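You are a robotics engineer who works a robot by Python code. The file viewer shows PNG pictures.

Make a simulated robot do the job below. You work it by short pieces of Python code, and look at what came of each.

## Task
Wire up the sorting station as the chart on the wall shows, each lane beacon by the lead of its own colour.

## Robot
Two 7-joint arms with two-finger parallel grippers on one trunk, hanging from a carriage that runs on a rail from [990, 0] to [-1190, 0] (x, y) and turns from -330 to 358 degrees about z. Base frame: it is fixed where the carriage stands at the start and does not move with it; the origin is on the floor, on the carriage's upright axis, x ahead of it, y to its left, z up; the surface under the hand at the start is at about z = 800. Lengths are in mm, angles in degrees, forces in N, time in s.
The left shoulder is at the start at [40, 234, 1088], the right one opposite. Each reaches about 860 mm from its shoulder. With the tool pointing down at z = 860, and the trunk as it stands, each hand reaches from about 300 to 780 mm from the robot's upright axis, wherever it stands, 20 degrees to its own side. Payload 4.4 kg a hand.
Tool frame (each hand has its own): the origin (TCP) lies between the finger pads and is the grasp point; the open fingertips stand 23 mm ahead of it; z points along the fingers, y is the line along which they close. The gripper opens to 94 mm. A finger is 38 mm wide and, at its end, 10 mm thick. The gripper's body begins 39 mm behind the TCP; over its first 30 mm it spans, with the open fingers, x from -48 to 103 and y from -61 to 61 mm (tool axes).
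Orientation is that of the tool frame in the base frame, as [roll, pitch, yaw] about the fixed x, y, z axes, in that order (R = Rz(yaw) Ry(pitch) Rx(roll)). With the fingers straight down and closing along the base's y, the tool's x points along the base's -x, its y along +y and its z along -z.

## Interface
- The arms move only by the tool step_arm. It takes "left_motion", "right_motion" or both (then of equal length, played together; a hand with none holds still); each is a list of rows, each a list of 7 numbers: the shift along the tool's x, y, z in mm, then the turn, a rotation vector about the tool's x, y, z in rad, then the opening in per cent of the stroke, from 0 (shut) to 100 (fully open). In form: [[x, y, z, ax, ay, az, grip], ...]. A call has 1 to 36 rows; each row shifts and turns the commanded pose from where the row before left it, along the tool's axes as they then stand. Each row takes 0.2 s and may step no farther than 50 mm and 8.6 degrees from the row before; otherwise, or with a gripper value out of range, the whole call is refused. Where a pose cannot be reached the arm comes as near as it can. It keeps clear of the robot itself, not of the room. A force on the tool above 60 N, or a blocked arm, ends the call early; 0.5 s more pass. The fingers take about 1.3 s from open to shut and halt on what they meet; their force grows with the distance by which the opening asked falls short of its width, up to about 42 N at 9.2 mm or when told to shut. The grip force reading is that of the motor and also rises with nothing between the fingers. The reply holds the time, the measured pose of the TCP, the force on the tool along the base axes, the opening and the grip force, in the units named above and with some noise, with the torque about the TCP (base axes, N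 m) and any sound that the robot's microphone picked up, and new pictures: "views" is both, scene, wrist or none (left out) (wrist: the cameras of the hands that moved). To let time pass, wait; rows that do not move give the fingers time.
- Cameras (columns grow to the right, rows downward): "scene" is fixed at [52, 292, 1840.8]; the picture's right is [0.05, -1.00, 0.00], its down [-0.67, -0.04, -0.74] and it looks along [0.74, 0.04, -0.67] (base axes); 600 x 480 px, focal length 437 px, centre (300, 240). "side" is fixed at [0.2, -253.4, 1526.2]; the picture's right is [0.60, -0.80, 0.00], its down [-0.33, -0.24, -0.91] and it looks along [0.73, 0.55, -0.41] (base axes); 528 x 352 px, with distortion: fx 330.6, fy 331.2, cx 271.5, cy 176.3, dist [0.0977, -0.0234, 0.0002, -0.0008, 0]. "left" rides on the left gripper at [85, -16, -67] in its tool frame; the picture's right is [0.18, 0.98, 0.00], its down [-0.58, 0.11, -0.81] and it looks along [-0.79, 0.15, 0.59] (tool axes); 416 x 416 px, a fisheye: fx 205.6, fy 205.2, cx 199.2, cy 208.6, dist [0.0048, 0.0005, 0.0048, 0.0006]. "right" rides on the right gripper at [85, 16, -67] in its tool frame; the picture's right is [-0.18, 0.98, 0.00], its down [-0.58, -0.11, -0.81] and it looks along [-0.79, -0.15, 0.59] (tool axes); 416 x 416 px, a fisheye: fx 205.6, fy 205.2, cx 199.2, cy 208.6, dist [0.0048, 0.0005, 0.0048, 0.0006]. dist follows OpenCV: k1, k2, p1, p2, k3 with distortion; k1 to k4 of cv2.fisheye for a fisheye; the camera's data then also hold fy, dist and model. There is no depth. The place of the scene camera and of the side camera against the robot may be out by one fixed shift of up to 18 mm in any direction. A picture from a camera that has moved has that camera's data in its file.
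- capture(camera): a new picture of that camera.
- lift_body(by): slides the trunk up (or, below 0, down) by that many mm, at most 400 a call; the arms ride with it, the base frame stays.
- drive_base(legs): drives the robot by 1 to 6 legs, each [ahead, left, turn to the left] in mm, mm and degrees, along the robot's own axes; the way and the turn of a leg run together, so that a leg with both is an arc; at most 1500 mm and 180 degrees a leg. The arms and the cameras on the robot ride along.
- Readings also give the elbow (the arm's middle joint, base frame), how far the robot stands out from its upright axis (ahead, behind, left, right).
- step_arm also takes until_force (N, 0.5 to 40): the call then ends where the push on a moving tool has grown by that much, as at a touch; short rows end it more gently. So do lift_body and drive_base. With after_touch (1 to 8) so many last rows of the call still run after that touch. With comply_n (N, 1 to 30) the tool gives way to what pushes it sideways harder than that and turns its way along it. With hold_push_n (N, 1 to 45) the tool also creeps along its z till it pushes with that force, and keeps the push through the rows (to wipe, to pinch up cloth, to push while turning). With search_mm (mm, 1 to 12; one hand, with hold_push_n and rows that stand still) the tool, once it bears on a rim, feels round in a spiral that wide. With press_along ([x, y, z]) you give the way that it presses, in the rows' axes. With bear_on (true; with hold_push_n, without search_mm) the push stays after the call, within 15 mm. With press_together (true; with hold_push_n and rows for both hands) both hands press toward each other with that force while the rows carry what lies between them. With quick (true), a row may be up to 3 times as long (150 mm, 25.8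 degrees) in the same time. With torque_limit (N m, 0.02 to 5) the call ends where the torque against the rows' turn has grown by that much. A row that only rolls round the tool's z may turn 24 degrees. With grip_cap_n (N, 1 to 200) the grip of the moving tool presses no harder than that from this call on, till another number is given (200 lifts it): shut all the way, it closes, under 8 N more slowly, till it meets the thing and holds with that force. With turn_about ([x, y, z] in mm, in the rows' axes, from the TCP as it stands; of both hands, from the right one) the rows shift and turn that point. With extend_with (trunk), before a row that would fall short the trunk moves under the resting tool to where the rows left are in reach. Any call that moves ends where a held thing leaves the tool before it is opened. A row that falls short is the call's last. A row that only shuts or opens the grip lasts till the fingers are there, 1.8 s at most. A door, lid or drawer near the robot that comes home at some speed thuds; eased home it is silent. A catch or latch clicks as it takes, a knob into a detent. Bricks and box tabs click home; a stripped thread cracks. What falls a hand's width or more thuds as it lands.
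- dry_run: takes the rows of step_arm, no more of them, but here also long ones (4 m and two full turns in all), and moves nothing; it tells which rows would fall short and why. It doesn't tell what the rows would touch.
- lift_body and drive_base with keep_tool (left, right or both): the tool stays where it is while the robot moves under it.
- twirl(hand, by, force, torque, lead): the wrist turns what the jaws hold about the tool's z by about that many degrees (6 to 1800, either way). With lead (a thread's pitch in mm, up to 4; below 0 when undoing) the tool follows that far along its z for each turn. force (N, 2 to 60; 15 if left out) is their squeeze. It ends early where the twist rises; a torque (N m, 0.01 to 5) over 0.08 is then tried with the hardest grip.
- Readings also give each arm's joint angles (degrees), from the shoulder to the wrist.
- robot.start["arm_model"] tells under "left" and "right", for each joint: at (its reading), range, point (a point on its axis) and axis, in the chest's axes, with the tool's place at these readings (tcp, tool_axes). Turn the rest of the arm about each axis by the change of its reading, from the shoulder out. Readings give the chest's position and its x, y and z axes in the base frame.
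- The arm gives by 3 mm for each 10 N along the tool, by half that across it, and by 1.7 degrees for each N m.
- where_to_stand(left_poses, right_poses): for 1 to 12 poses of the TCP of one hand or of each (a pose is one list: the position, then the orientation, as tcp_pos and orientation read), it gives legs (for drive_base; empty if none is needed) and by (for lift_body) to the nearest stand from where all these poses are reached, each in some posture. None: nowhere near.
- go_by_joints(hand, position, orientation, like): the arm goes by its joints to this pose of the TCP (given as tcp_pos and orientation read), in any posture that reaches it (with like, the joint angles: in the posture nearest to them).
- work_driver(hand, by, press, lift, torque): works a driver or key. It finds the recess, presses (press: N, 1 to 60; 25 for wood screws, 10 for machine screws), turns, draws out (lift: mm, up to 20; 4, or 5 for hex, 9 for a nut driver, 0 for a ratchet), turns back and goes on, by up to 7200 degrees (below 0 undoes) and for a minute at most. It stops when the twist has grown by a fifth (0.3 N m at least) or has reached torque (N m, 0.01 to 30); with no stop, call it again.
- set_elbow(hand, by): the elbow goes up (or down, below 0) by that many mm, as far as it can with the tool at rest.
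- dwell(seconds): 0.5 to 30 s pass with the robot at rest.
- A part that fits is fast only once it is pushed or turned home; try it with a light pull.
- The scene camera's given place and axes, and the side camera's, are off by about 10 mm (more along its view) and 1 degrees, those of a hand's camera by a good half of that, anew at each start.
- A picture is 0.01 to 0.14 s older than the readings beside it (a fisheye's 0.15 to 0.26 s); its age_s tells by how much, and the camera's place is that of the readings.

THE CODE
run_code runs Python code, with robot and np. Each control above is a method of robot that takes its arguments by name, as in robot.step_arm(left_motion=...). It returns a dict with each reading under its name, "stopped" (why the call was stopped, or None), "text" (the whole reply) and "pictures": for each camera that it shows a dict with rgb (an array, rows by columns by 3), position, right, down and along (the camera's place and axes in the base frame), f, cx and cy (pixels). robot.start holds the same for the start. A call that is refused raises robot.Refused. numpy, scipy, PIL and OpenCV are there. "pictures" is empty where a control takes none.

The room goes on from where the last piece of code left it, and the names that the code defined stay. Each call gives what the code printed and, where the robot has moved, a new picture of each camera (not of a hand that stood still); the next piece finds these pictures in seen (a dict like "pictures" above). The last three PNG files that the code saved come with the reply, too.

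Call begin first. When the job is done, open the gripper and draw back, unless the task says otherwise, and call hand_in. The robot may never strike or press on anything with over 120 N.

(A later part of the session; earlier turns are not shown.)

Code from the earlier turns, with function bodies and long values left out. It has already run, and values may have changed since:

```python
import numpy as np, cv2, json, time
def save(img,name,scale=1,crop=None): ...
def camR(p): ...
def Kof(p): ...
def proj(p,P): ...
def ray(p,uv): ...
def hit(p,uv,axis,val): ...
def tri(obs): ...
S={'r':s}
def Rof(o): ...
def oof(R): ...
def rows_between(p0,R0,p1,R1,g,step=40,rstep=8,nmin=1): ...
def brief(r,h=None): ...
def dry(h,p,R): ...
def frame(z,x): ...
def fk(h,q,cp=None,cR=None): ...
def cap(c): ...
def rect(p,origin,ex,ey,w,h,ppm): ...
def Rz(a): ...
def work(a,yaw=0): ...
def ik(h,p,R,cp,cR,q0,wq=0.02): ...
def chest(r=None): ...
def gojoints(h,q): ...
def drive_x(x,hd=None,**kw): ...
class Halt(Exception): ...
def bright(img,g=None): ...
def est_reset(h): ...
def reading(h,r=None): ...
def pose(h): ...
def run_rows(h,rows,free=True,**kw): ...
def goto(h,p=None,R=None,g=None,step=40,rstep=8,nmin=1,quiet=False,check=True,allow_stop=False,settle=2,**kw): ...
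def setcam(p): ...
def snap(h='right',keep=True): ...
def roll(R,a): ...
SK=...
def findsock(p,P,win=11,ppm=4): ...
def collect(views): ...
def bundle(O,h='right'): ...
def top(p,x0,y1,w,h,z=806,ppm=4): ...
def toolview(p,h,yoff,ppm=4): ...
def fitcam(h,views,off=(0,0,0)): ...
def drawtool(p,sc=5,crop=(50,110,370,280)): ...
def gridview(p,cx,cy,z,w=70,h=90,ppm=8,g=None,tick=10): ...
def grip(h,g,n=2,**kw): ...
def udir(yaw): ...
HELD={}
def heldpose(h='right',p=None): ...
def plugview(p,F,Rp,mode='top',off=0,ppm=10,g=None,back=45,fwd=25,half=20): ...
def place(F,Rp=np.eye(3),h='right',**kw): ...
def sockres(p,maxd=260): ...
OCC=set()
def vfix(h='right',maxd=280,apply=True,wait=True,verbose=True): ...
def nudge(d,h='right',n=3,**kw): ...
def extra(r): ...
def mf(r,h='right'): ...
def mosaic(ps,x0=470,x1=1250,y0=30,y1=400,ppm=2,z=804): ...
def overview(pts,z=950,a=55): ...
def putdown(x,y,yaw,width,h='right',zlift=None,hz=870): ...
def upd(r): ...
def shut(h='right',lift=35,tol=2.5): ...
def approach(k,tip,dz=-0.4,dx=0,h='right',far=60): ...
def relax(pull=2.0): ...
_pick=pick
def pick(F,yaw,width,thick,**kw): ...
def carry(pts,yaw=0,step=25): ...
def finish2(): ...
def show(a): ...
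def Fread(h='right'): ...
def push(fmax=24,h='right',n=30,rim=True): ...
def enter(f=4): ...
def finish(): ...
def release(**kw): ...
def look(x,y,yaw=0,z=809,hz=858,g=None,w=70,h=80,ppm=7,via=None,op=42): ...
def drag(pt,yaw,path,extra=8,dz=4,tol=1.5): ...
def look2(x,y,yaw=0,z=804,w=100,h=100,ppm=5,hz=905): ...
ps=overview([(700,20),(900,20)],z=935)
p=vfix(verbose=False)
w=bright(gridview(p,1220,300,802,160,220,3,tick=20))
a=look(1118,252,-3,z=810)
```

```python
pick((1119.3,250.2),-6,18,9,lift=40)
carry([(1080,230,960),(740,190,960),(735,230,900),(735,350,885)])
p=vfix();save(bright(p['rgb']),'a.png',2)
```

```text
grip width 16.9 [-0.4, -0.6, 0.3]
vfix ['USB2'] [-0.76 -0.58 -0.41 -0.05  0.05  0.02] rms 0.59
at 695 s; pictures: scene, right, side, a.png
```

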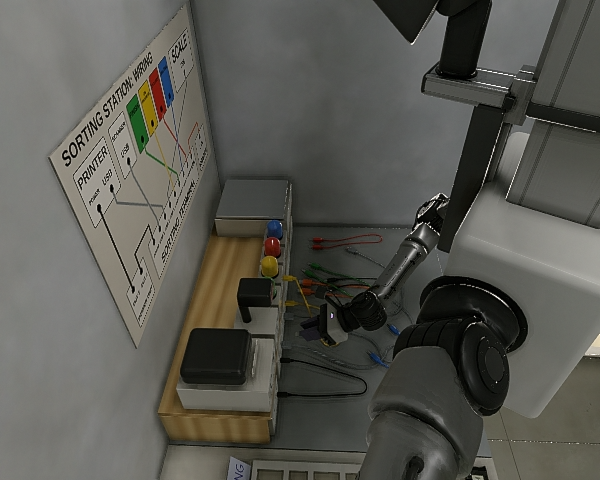

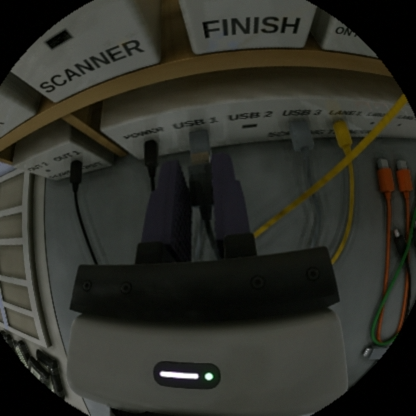

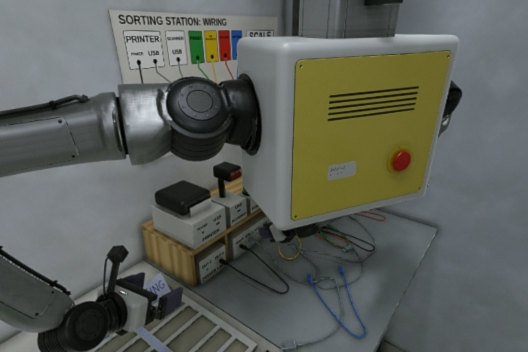

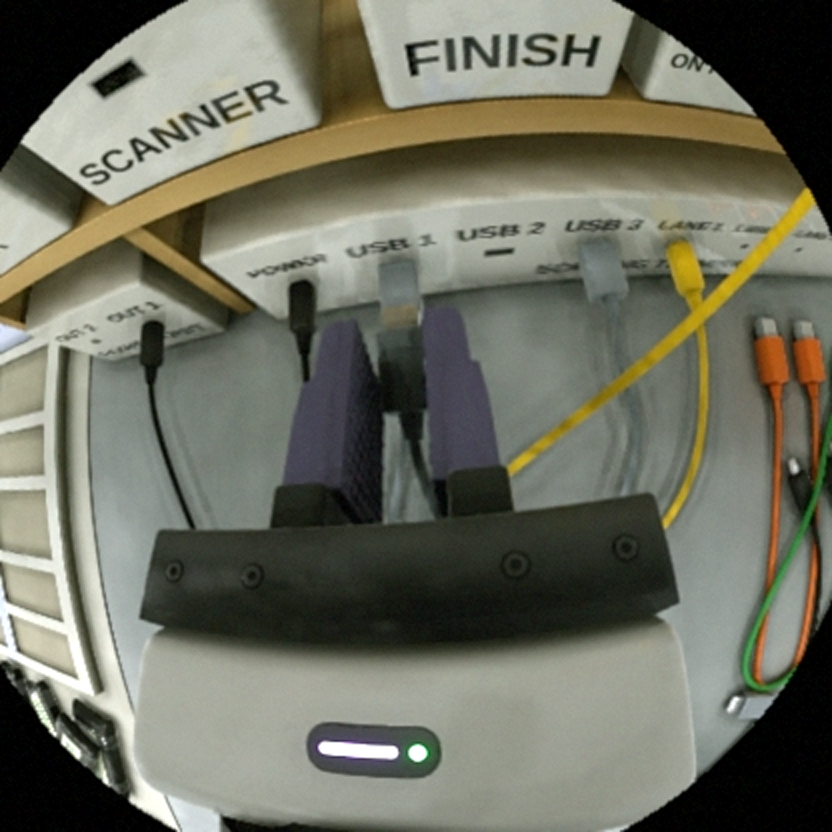

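```python
carry([(745,372,882),(778,374,872),(778,374,845)],step=10)
a=approach('USB2',9,dz=0,far=24)
save(a,'a.png');brief(S['r'],'right')
```

```text
vfix ['USB2', 'L2'] [ 0.64 -0.53 -0.71 -0.03  0.03 -0.04] rms 0.53
vfix ['L2'] [-0.32 -0.31 -0.45 -0.02  0.06 -0.02] rms 0.37
pre [ -0.03 -11.63   0.11] w 16.9
r p [779.2, 356.9, 867.2] o [-179.7, -59.9, 89.7] F [1.2, -0.1, -1.1] w 16.9 gf 42.1 el [967.2, -4.7, 1094.9] q [31, 30, -89, 92, -35, -40, -89]
at 705 s; pictures: scene, right, side, a.png
```

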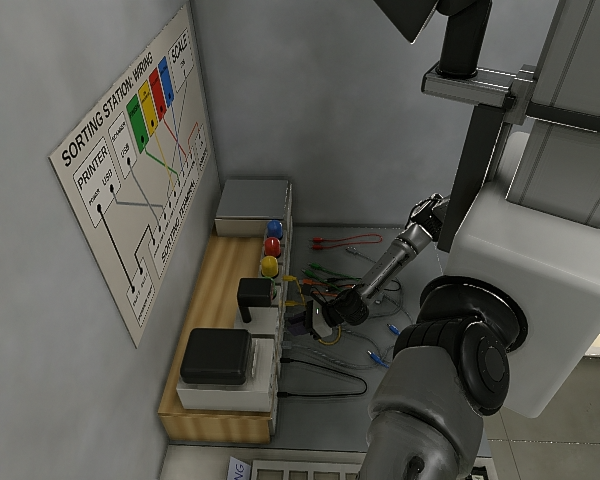

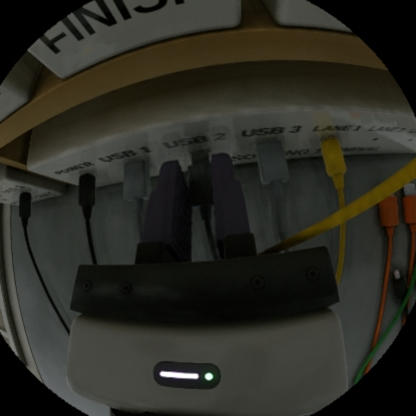

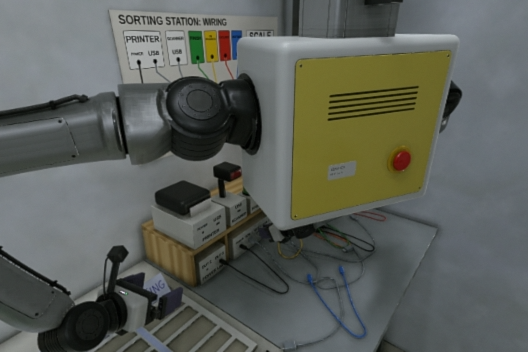

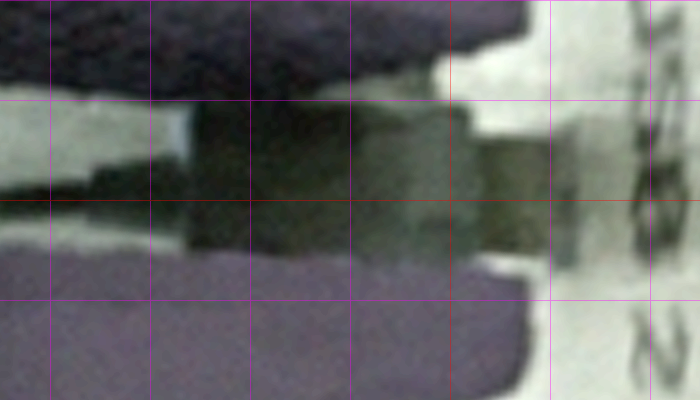

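```python
def _release(extra=9,up=28):
    grip('right',(HELD['right']['w']+extra)/0.94,3);OCC.add(S['k'])
    p,R=pose('right');goto('right',p+[0,-8,up],step=8,quiet=True,check=False,until_force=4);goto('right',p+[0,-45,up+22],quiet=True,until_force=4)
    grip('right',42);p=vfix(verbose=False)
    return plugview(p,SK[S['k']],np.eye(3),'top',4)
b=finish()
if b is not None:
    goto('right',[760,220,950],quiet=True,until_force=4)
    ps=overview([(800,150),(1060,170),(1000,0)],z=940)
    save(mosaic(ps,x0=650,x1=1270,y0=-20,y1=400,ppm=2),'b.png')
save(show(b),'a.png')
```

```text
entered 2.6 [-0.04 -1.69  0.31]
  heard: snap t 715.2
6.4(0,-3,2) 6.3(0,-5,2) 6.1(-1,-6,0) 6.1(-1,-8,1) 5.7(-0,-9,2) 4.8(-0,-11,3) 4.4(0,-12,3) 0.9(0,-9,-0) 0.6(1,-10,-0) 0.6(-0,-14,1)
pull [ 0.16  4.01 -5.27] [780.1, 366.1, 866.2] steps 5
held True F-T [ 0.34 -0.24 -0.44] [ 0.94  0.62 -3.81]
at 742 s; pictures: scene, right, side, b.png, a.png
```

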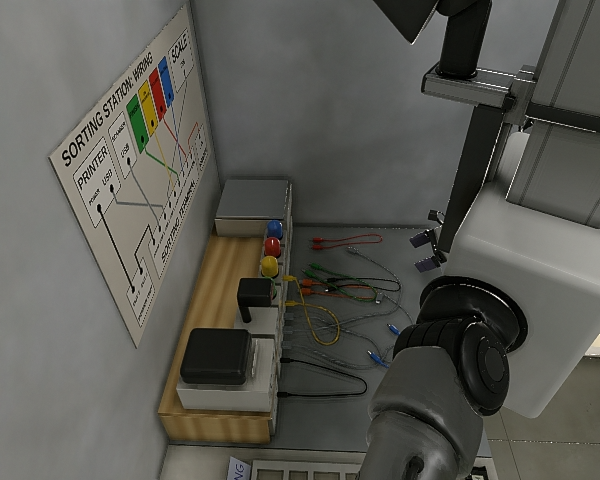

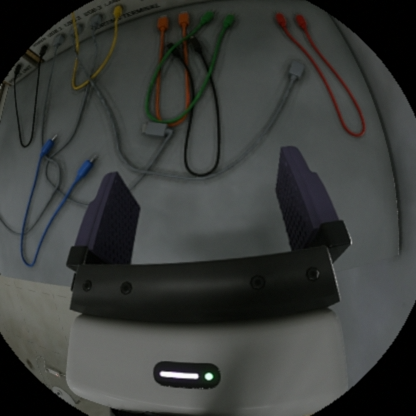

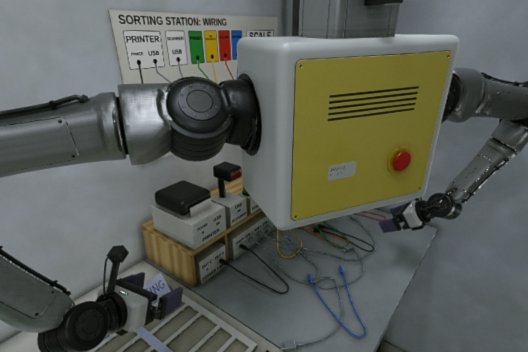

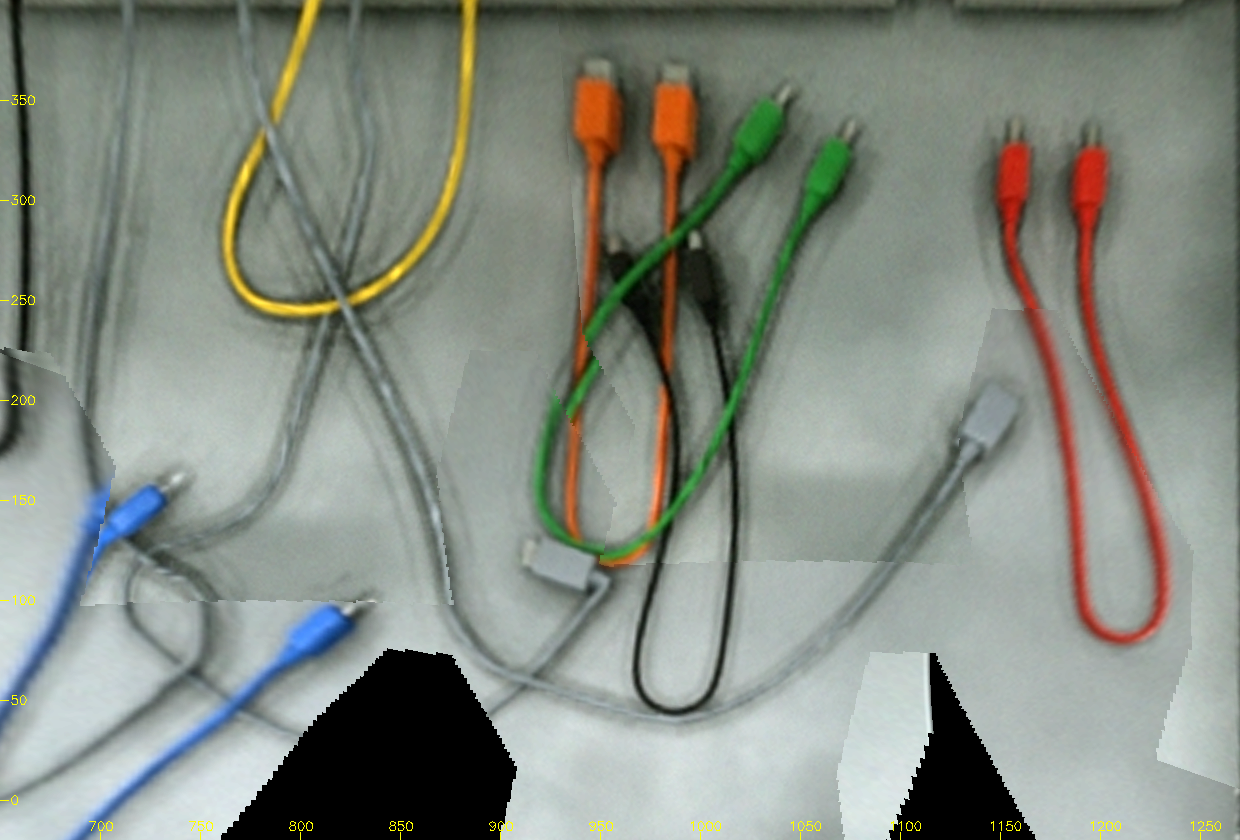

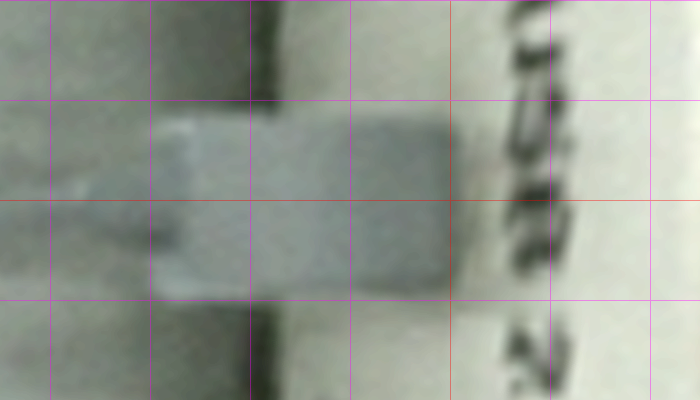

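```python
save(look(1036,346,-35,z=808.5),'a.png')
```

```text
at 747 s; pictures: scene, right, side, a.png
```

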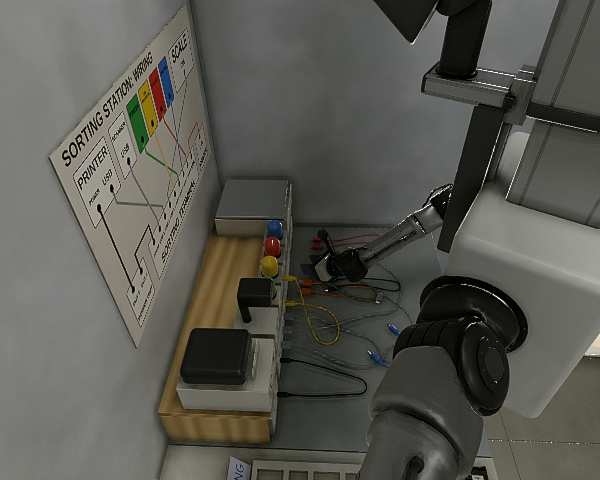

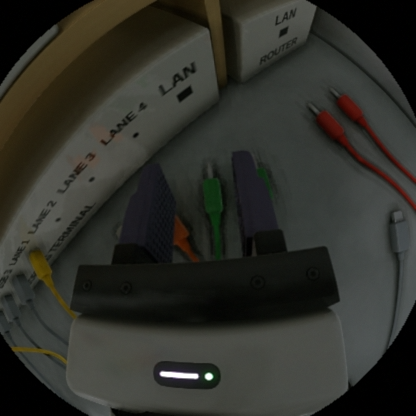

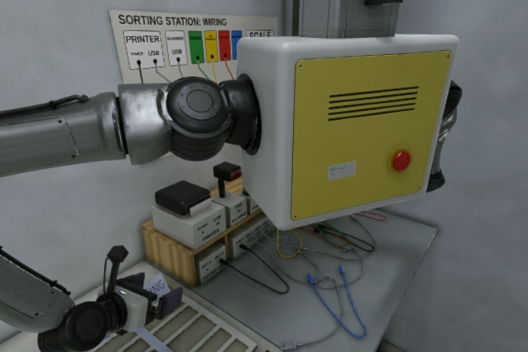

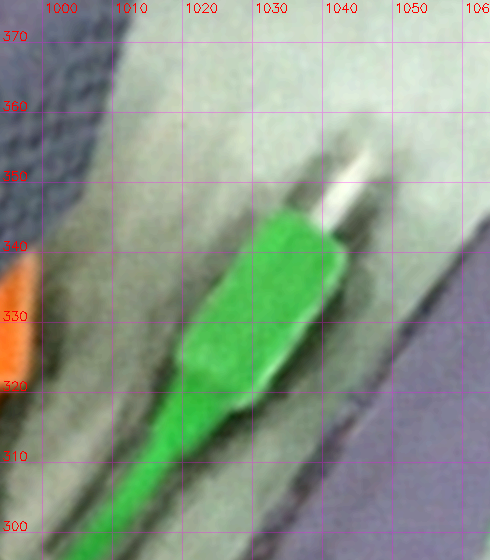

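```python
pick((1038.5,342.3),-34,13.5,13.4,a=55,back=23.2,lift=50)
carry([(980,320,875)],yaw=-10);carry([(922,325,860)])
a=approach('L2',14,dz=0)
save(a,'a.png')
```

```text
grip width 11.5 [0.1, 0.4, 5.5]
vfix ['L2', 'L3', 'L4', 'TLAN'] [-0.08 -0.17 -0.04 -0.    0.02  0.06] rms 0.33
vfix ['L3', 'L4', 'TLAN'] [-0.31 -0.12 -0.43 -0.02  0.02  0.05] rms 0.31
pre [ -0.06 -16.96  -0.43] w 11.5
at 765 s; pictures: scene, right, side, a.png
```

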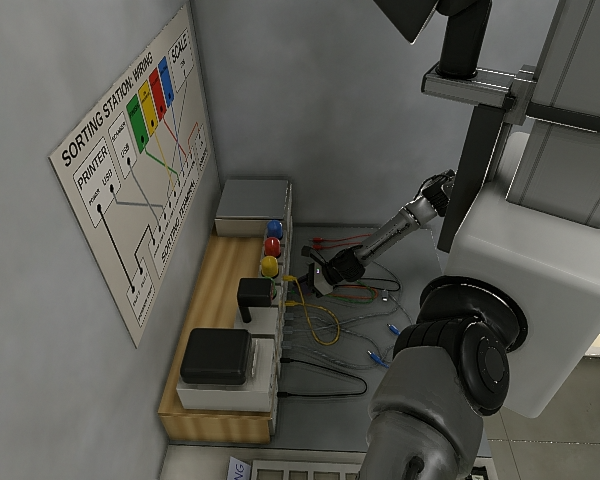

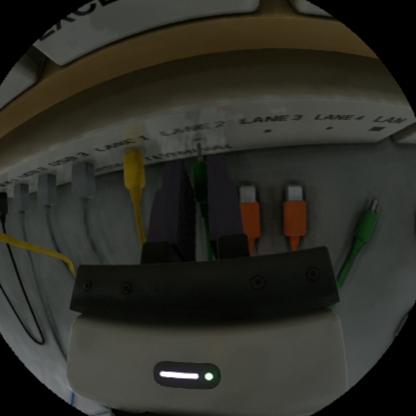

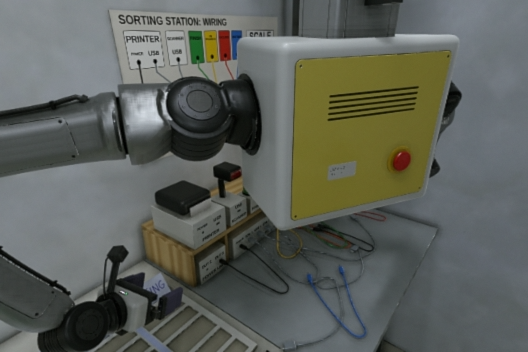

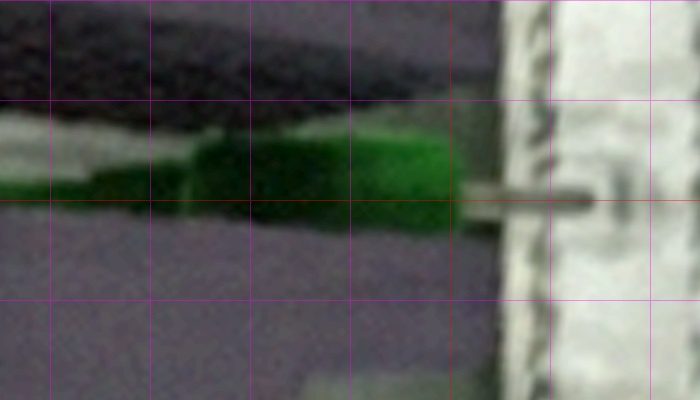

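```python
b=finish()
if b is not None:
    goto('right',[960,280,930],quiet=True,until_force=4)
    save(look(1062,325,-25,z=808.5),'b.png')
save(show(b),'a.png')
```

```text
entered 0.7 [ 0.   -1.97  1.3 ]
on rim
13.3(0,-4,1) 13.1(-0,-5,2) 13.0(-0,-7,2) 11.9(-1,-10,4)
NO SNAP
vfix ['L3', 'L4', 'TLAN'] [-0.27 -1.31 -0.84 -0.03  0.04 -0.02] rms 0.60
F-T [ -0.05 -13.25   0.26]
at 772 s; pictures: scene, right, side, a.png
```

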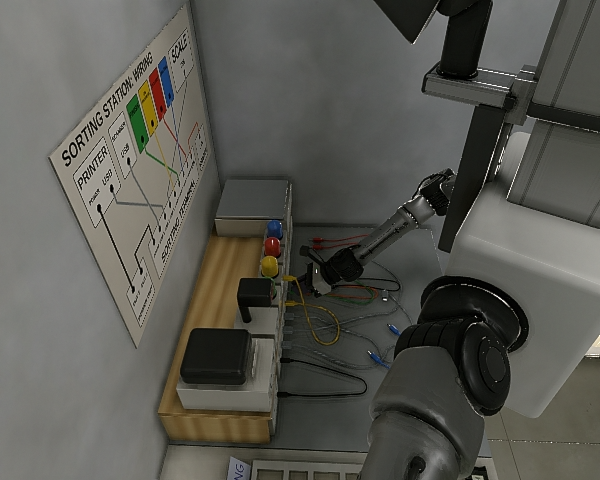

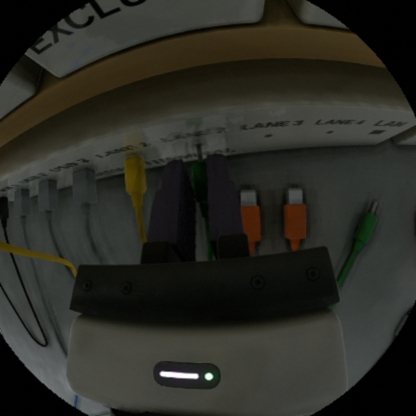

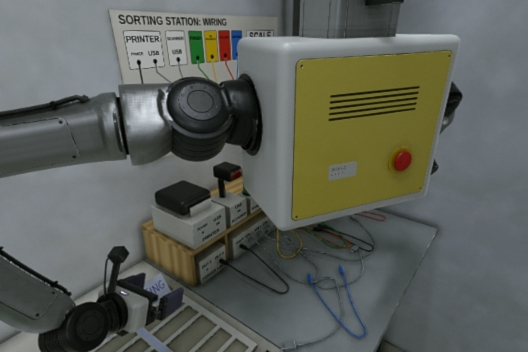

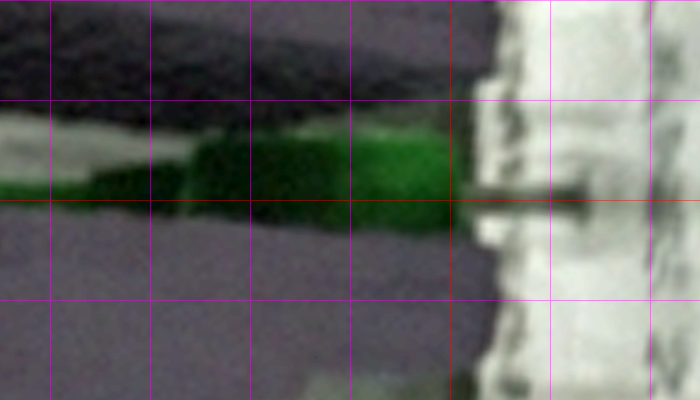

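```python
def retry(dx=0,dz=1.2):
    f=mf(S['r']);nudge([0,-(0.55*abs(f[1])+3),0]);est_reset('right');vfix(verbose=False)
    S['T']=S['T']+[dx,0,dz];T=S['T']
    for i in range(2):
        place(T+[0,-S['tip']-3,0],quiet=True);p=vfix(verbose=False)
    print('pre',heldpose()[0]-T)
    return finish()
b=retry()
if b is not None:
    goto('right',[960,280,930],quiet=True,until_force=4)
    save(look(1062,325,-25,z=808.5),'b.png')
save(show(b),'a.png')
```

```text
pre [ -0.04 -17.19  -0.35]
entered 5.6 [-0.22  1.16 -0.09]
  heard: snap t 788.6
8.4(0,-2,1) 8.1(-0,-3,1) 6.8(-0,-3,1) 6.3(-0,-4,2) 5.2(-0,-6,3) 4.8(0,-7,2) 5.1(-0,-8,3) 4.4(-0,-10,3) 4.1(0,-12,4) 0.4(1,-9,1) 0.0(1,-10,-0) 0.0(1,-12,1)
pull [ 1.02  2.57 -3.62] [922.6, 366.9, 866.7] steps 5
held True F-T [ 0.12 -0.65  0.21] [ 0.68  0.57 -3.15]
at 810 s; pictures: scene, right, side, b.png, a.png
```

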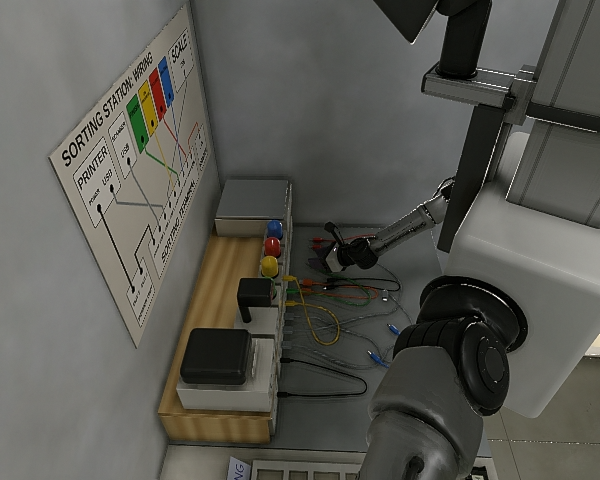

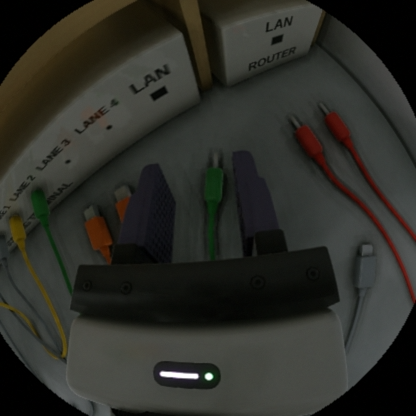

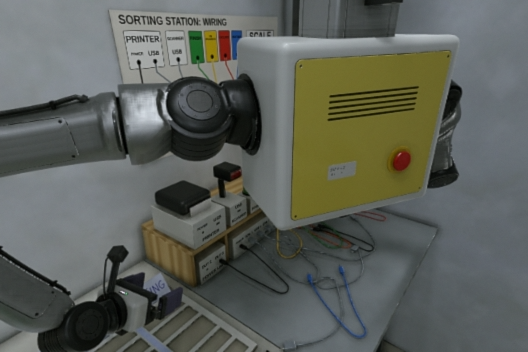

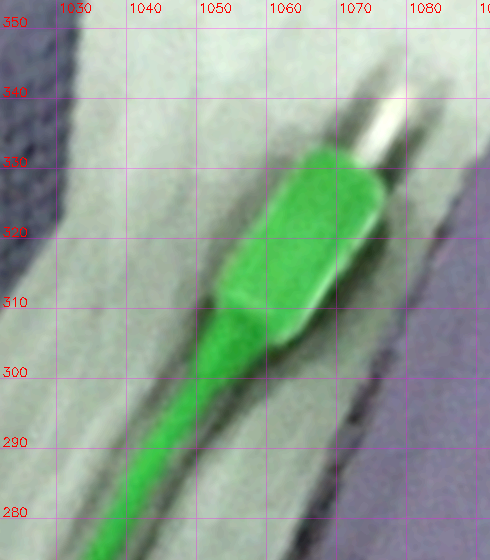

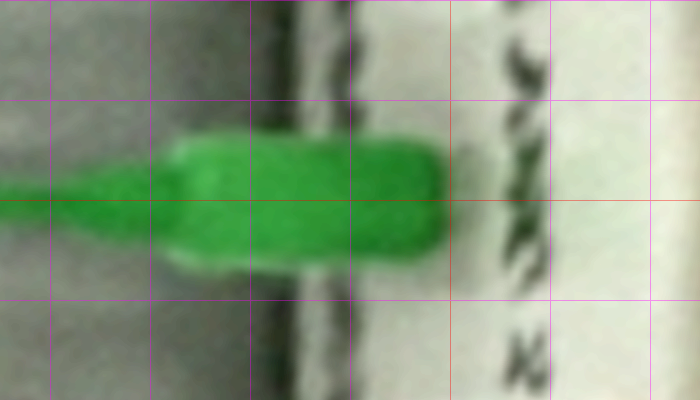

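```python
pick((1072.2,329.1),-34,13.5,13.4,a=56,back=22.7,zc=801.0,lift=50)
carry([(1020,270,960)],yaw=-10);carry([(900,230,990),(775,240,995),(774.5,320,985)])
a=approach('GRN',14,dz=0.6)
save(a,'a.png')
```

```text
grip width 11.6 [-0.9, 1.0, 0.7]
vfix ['SUSB', 'GRN', 'RED'] [-0.48 -0.14 -0.16 -0.01  0.1  -0.19] rms 0.53
vfix ['PUSB', 'SUSB', 'RED'] [ 0.19 -0.22 -0.75 -0.03 -0.17  0.1 ] rms 0.57
pre [ -0.32 -17.2   -0.02] w 11.6
at 843 s; pictures: scene, right, side, a.png
```

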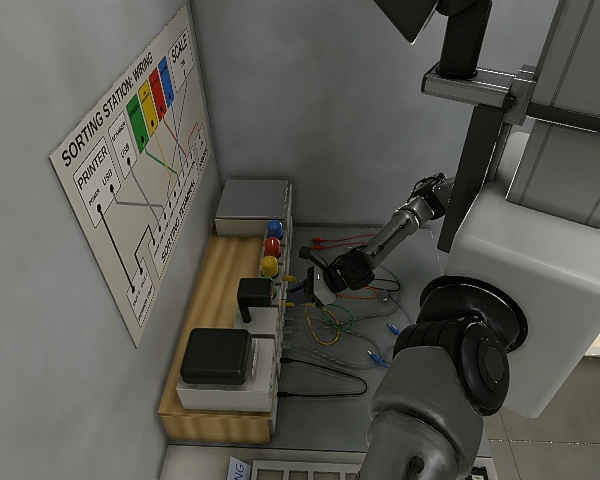

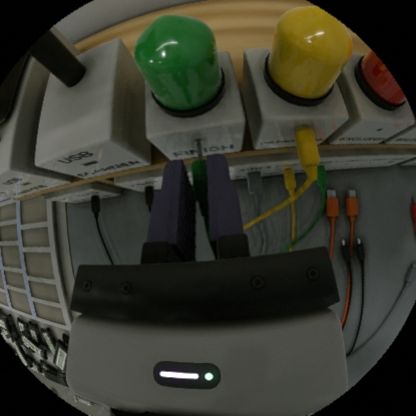

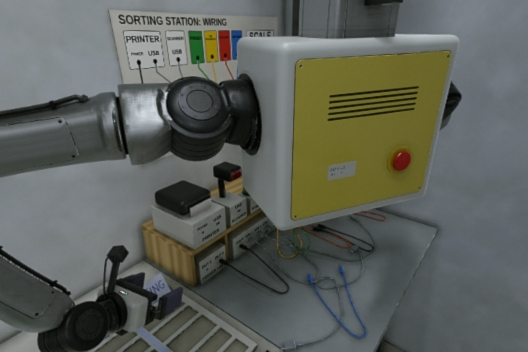

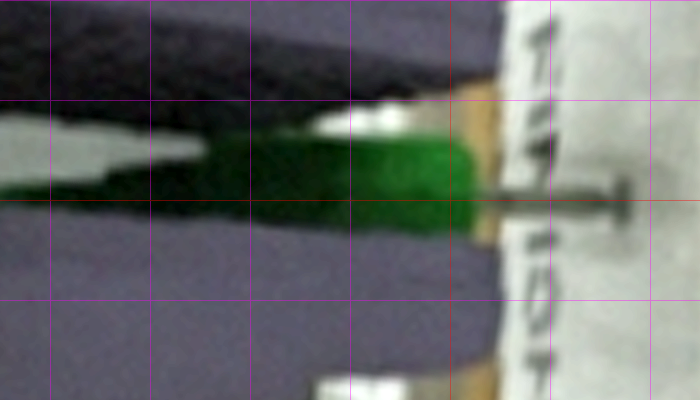

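```python
place(S['T']+[0,-24,0],quiet=True);p=vfix();F,Rp=heldpose();save(plugview(p,F,Rp,ppm=14,back=40,half=12),'a.png')
```

```text
vfix ['PUSB', 'SUSB', 'GRN', 'RED'] [-0.07  0.06 -0.02  0.    0.04  0.05] rms 0.18
at 844 s; pictures: scene, right, side, a.png
```

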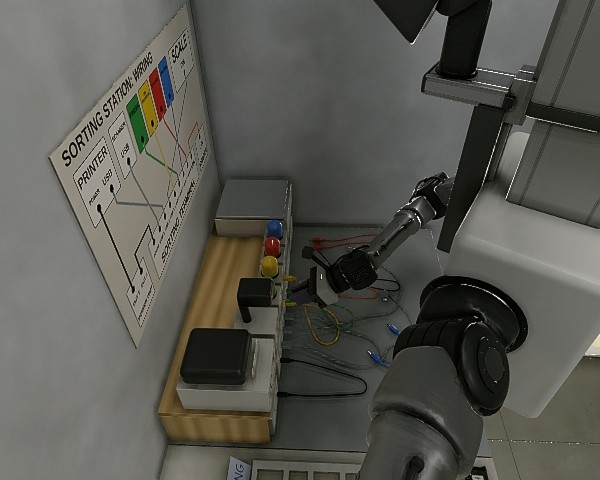

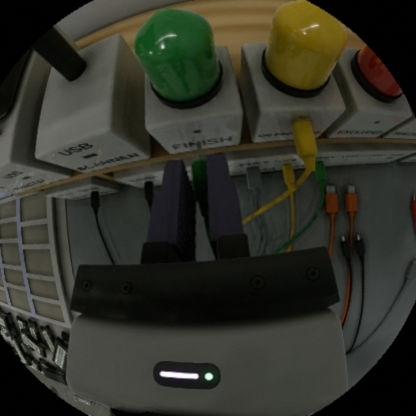

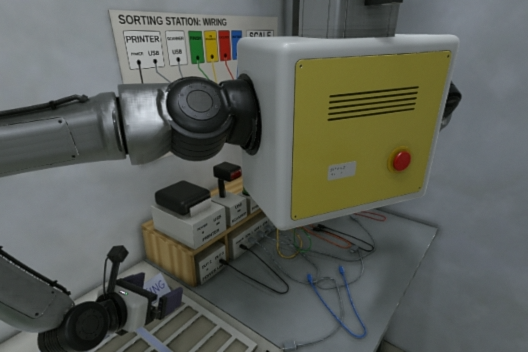

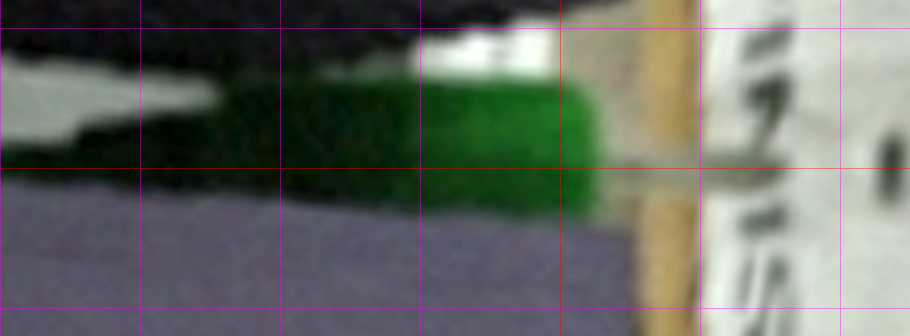

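```python
def shiftF(d,h='right'): HELD[h]['F']=HELD[h]['F']+HELD[h]['R']@np.array(d,float)
shiftF([0,1.5,-0.3])
a=approach('GRN',14,dz=0.5,far=24)
b=finish()
if b is not None:
    goto('right',[775,200,1020],quiet=True,until_force=4)
    goto('right',[800,120,945],quiet=True,until_force=4)
    ps=overview([(800,100),(1030,170),(1000,0)],z=940)
    save(mosaic(ps,x0=650,x1=1270,y0=-20,y1=400,ppm=2),'b.png')
save(np.hstack([a,show(b)]),'a.png')
```

```text
vfix ['PUSB', 'SUSB', 'GRN', 'RED'] [-0.07 -0.66 -0.19 -0.02  0.02  0.06] rms 0.32
vfix ['PUSB', 'SUSB', 'RED'] [-0.48  0.27  0.44  0.02  0.06  0.08] rms 0.37
pre [  0.85 -16.79  -0.38] w 11.6
entered 5.5 [ 0.07  0.2  -0.26]
  heard: snap t 860.9
8.5(-1,-2,0) 7.5(-2,-3,1) 5.7(-0,-4,1) 5.6(0,-6,2) 5.1(0,-7,2) 4.9(0,-9,4) 4.2(-1,-11,4) 4.1(-0,-12,3) 0.9(-0,-9,1) 0.2(0,-9,1) 0.1(1,-12,2)
pull [ 0.01  2.32 -4.26] [774.4, 365.3, 1001.0] steps 3
held True F-T [ 0.   -0.42  0.08] [ 0.75  0.67 -3.34]
at 890 s; pictures: scene, right, side, b.png, a.png
```

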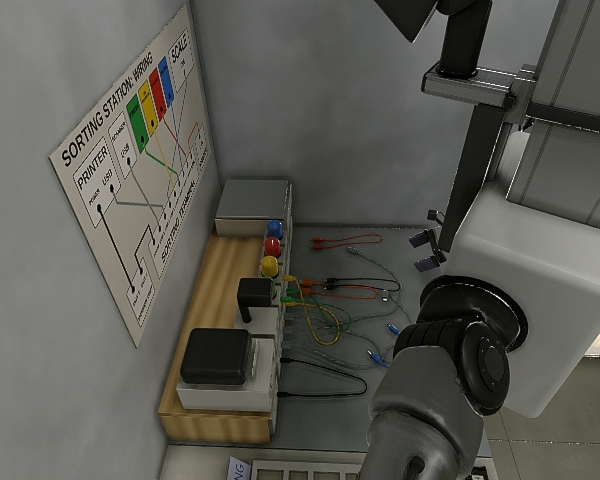

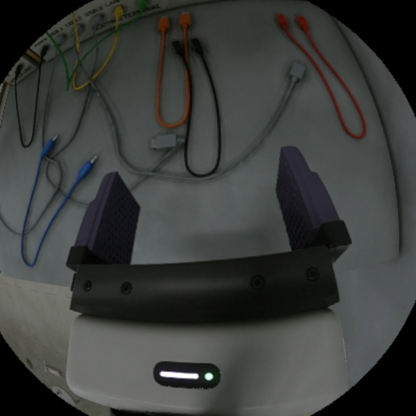

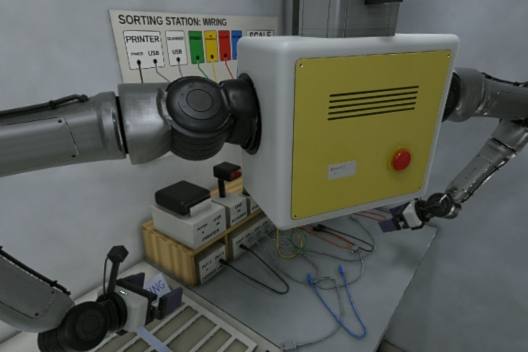

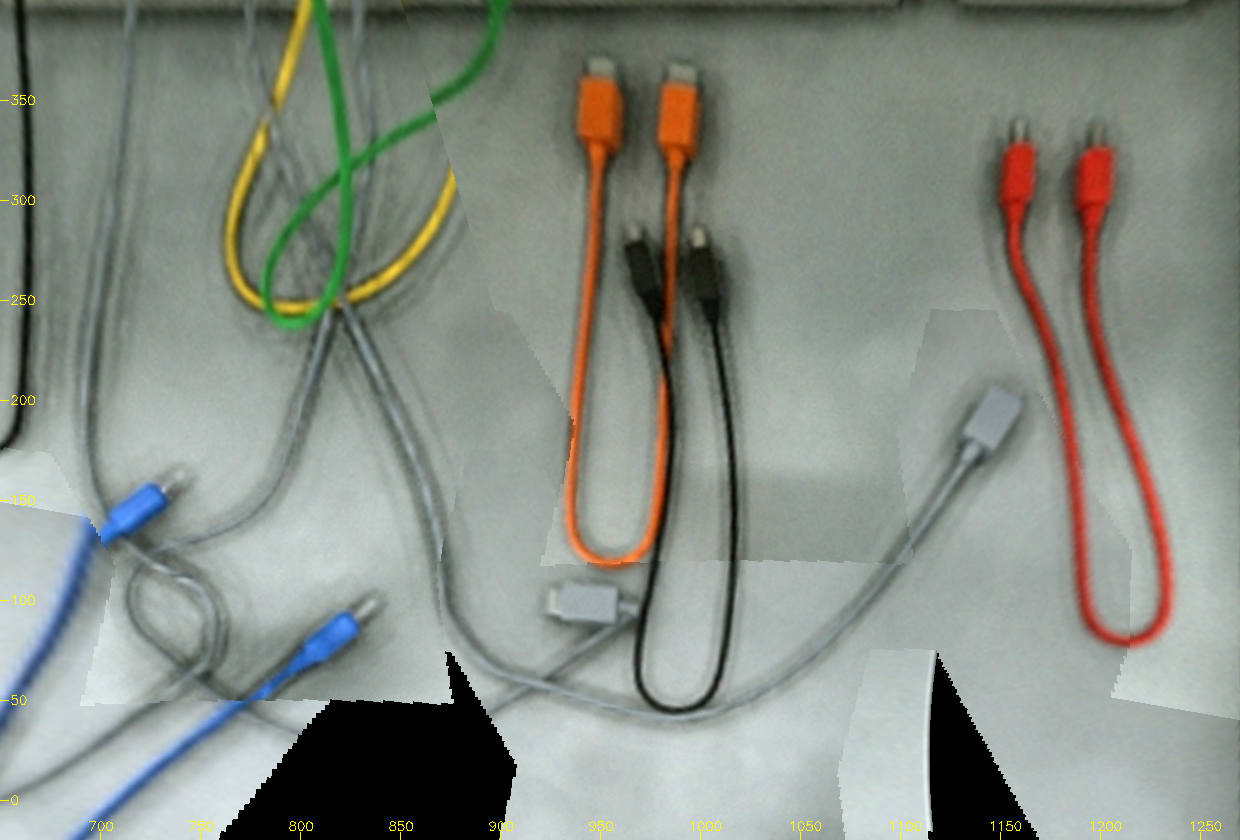

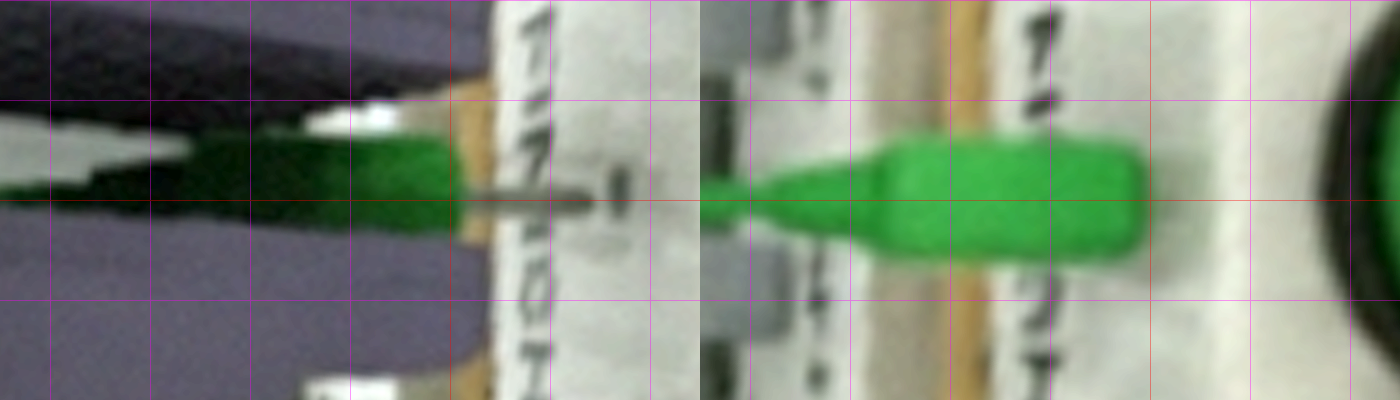

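```python
save(look2(985,260,5,z=808,w=90,h=100,ppm=7,hz=875),'a.png')
```

```text
at 894 s; pictures: scene, right, side, a.png
```

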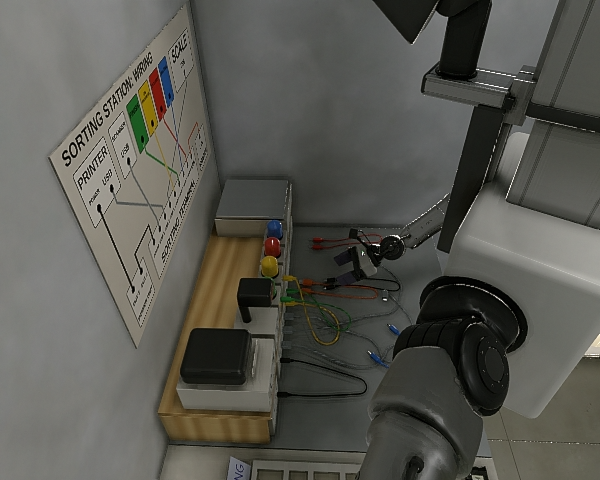

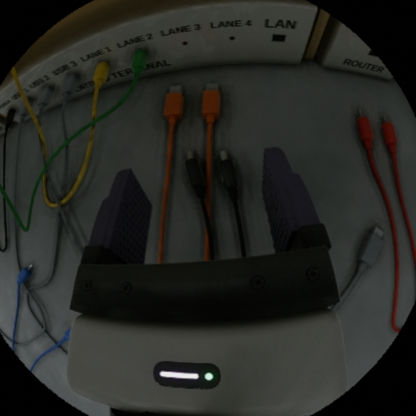

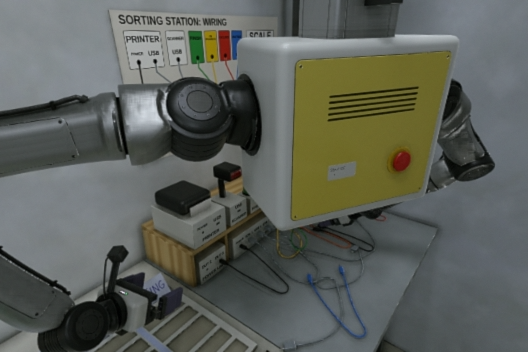

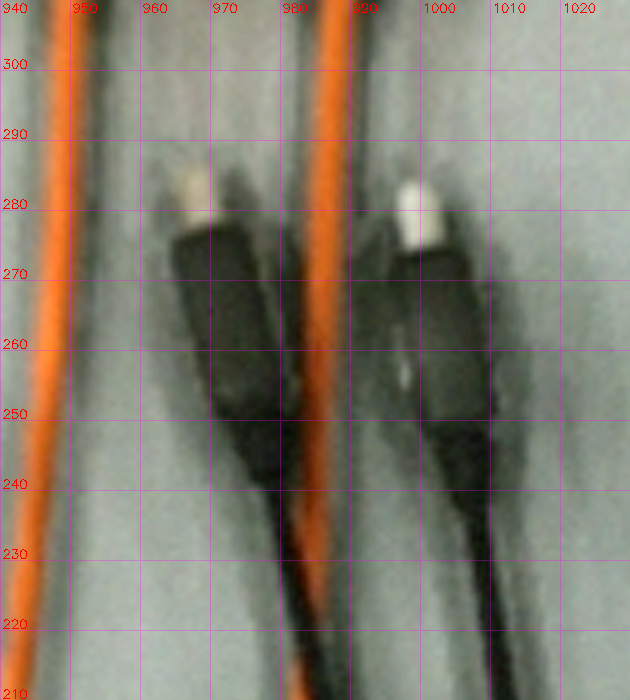

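```python
goto('right',[1005,243,875],work(60,8),quiet=True)
pick((1001.7,273.5),8,12.5,12.5,back=20.5,extra=4,lift=50)
carry([(990,200,940),(640,130,940)],yaw=10)
putdown(600,125,20,12.5,zlift=880)
ps=overview([(600,20),(800,20),(950,130)],z=940)
save(mosaic(ps,x0=450,x1=1100,y0=-40,y1=400,ppm=2),'b.png')
```

```text
r p [1005.4, 243.3, 829.5] o [-179.3, -60.3, 97.2] F [0.3, 0.1, 1.8] w 16.3 gf 0.7 el [1043.9, -97.2, 1167.0] q [31, 51, -88, 78, -113, -19, -9]
STOPPED stopped in row 4 (right hand): the force on the tool changed by as much as was asked; the commanded pose now lies on the row's line, as far along as the tool got
touch, above aim by 0.9455173280956615
grip width 11.6 [-0.3, 0.6, 0.9]
put at [600.13 125.28 808.47] [-0.2, 0.3, -0.6]
at 936 s; pictures: scene, right, side, b.png
```

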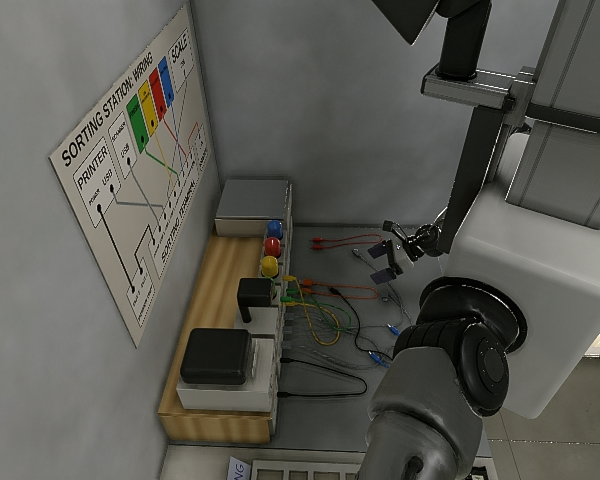

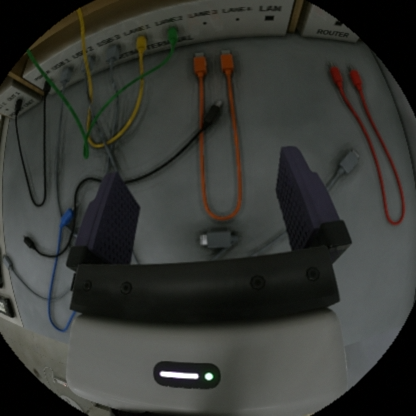

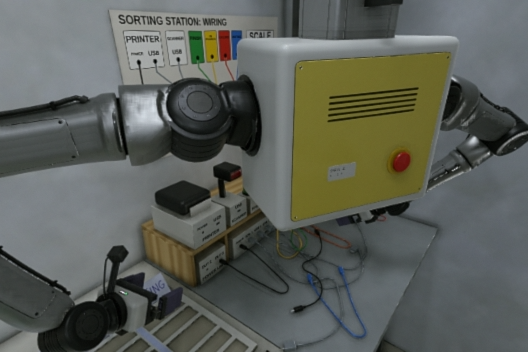

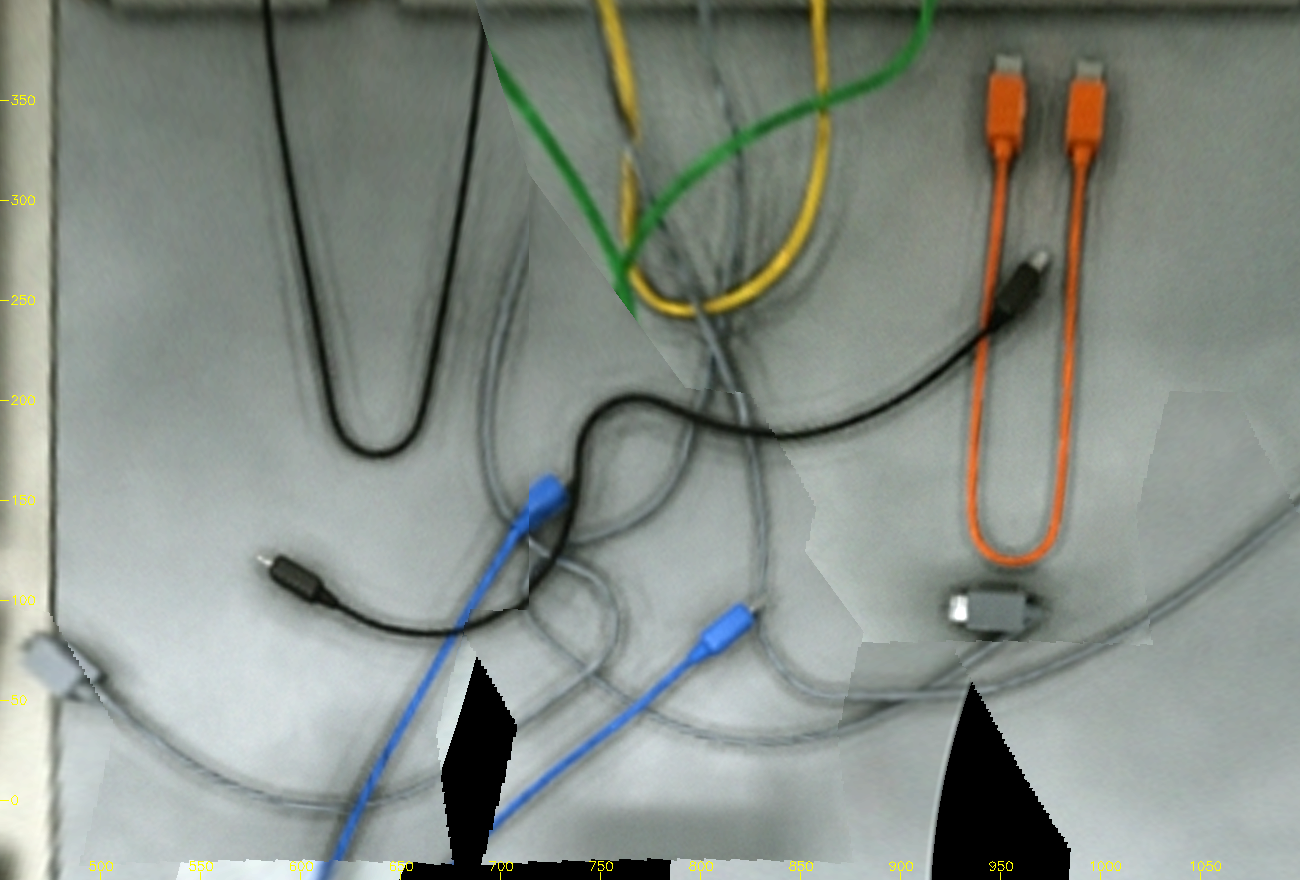

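```python
save(look(965,265,-40,z=808,hz=865),'a.png')
```

```text
at 941 s; pictures: scene, right, side, a.png
```

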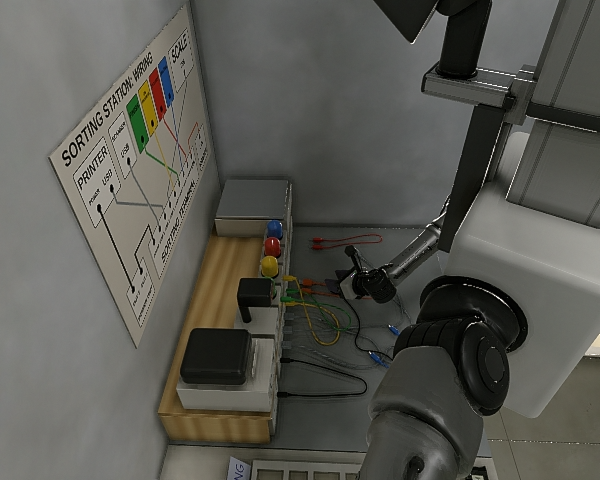

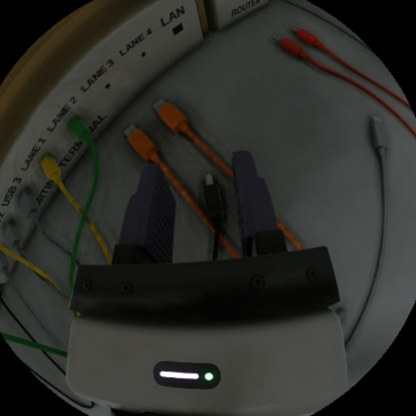

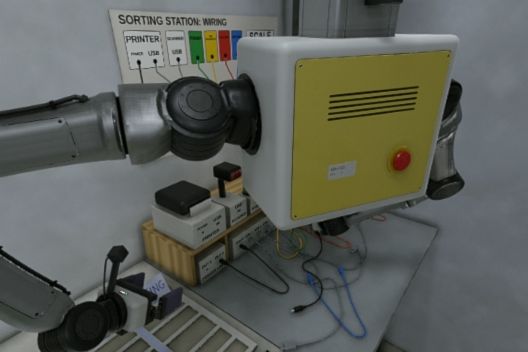

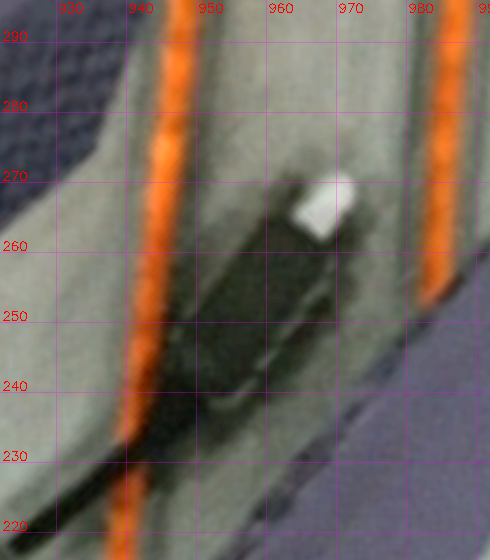

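```python
def pick(F,yaw,width,thick,zc=800.8,**kw):
    r=_pick(F,yaw,width,2*(801.8+thick/2-zc+0.1),zc=zc,**kw);HELD[kw.get('h','right')]['z0']=801.8+thick/2;return r
pick((965,262),-37,12.5,12.5,a=50,back=12,zc=806.2,extra=7,lift=50)
carry([(900,170,950),(600,200,950)],yaw=-5);carry([(530,270,900)])
putdown(525,300,0,12.5,zlift=860)
save(look(525,300,0,z=808),'a.png')
```

```text
grip width 11.5 [-0.3, 0.1, 0.5]
put at [525.24 300.03 808.49] [0.9, -0.4, 0.2]
at 979 s; pictures: scene, right, side, a.png
```

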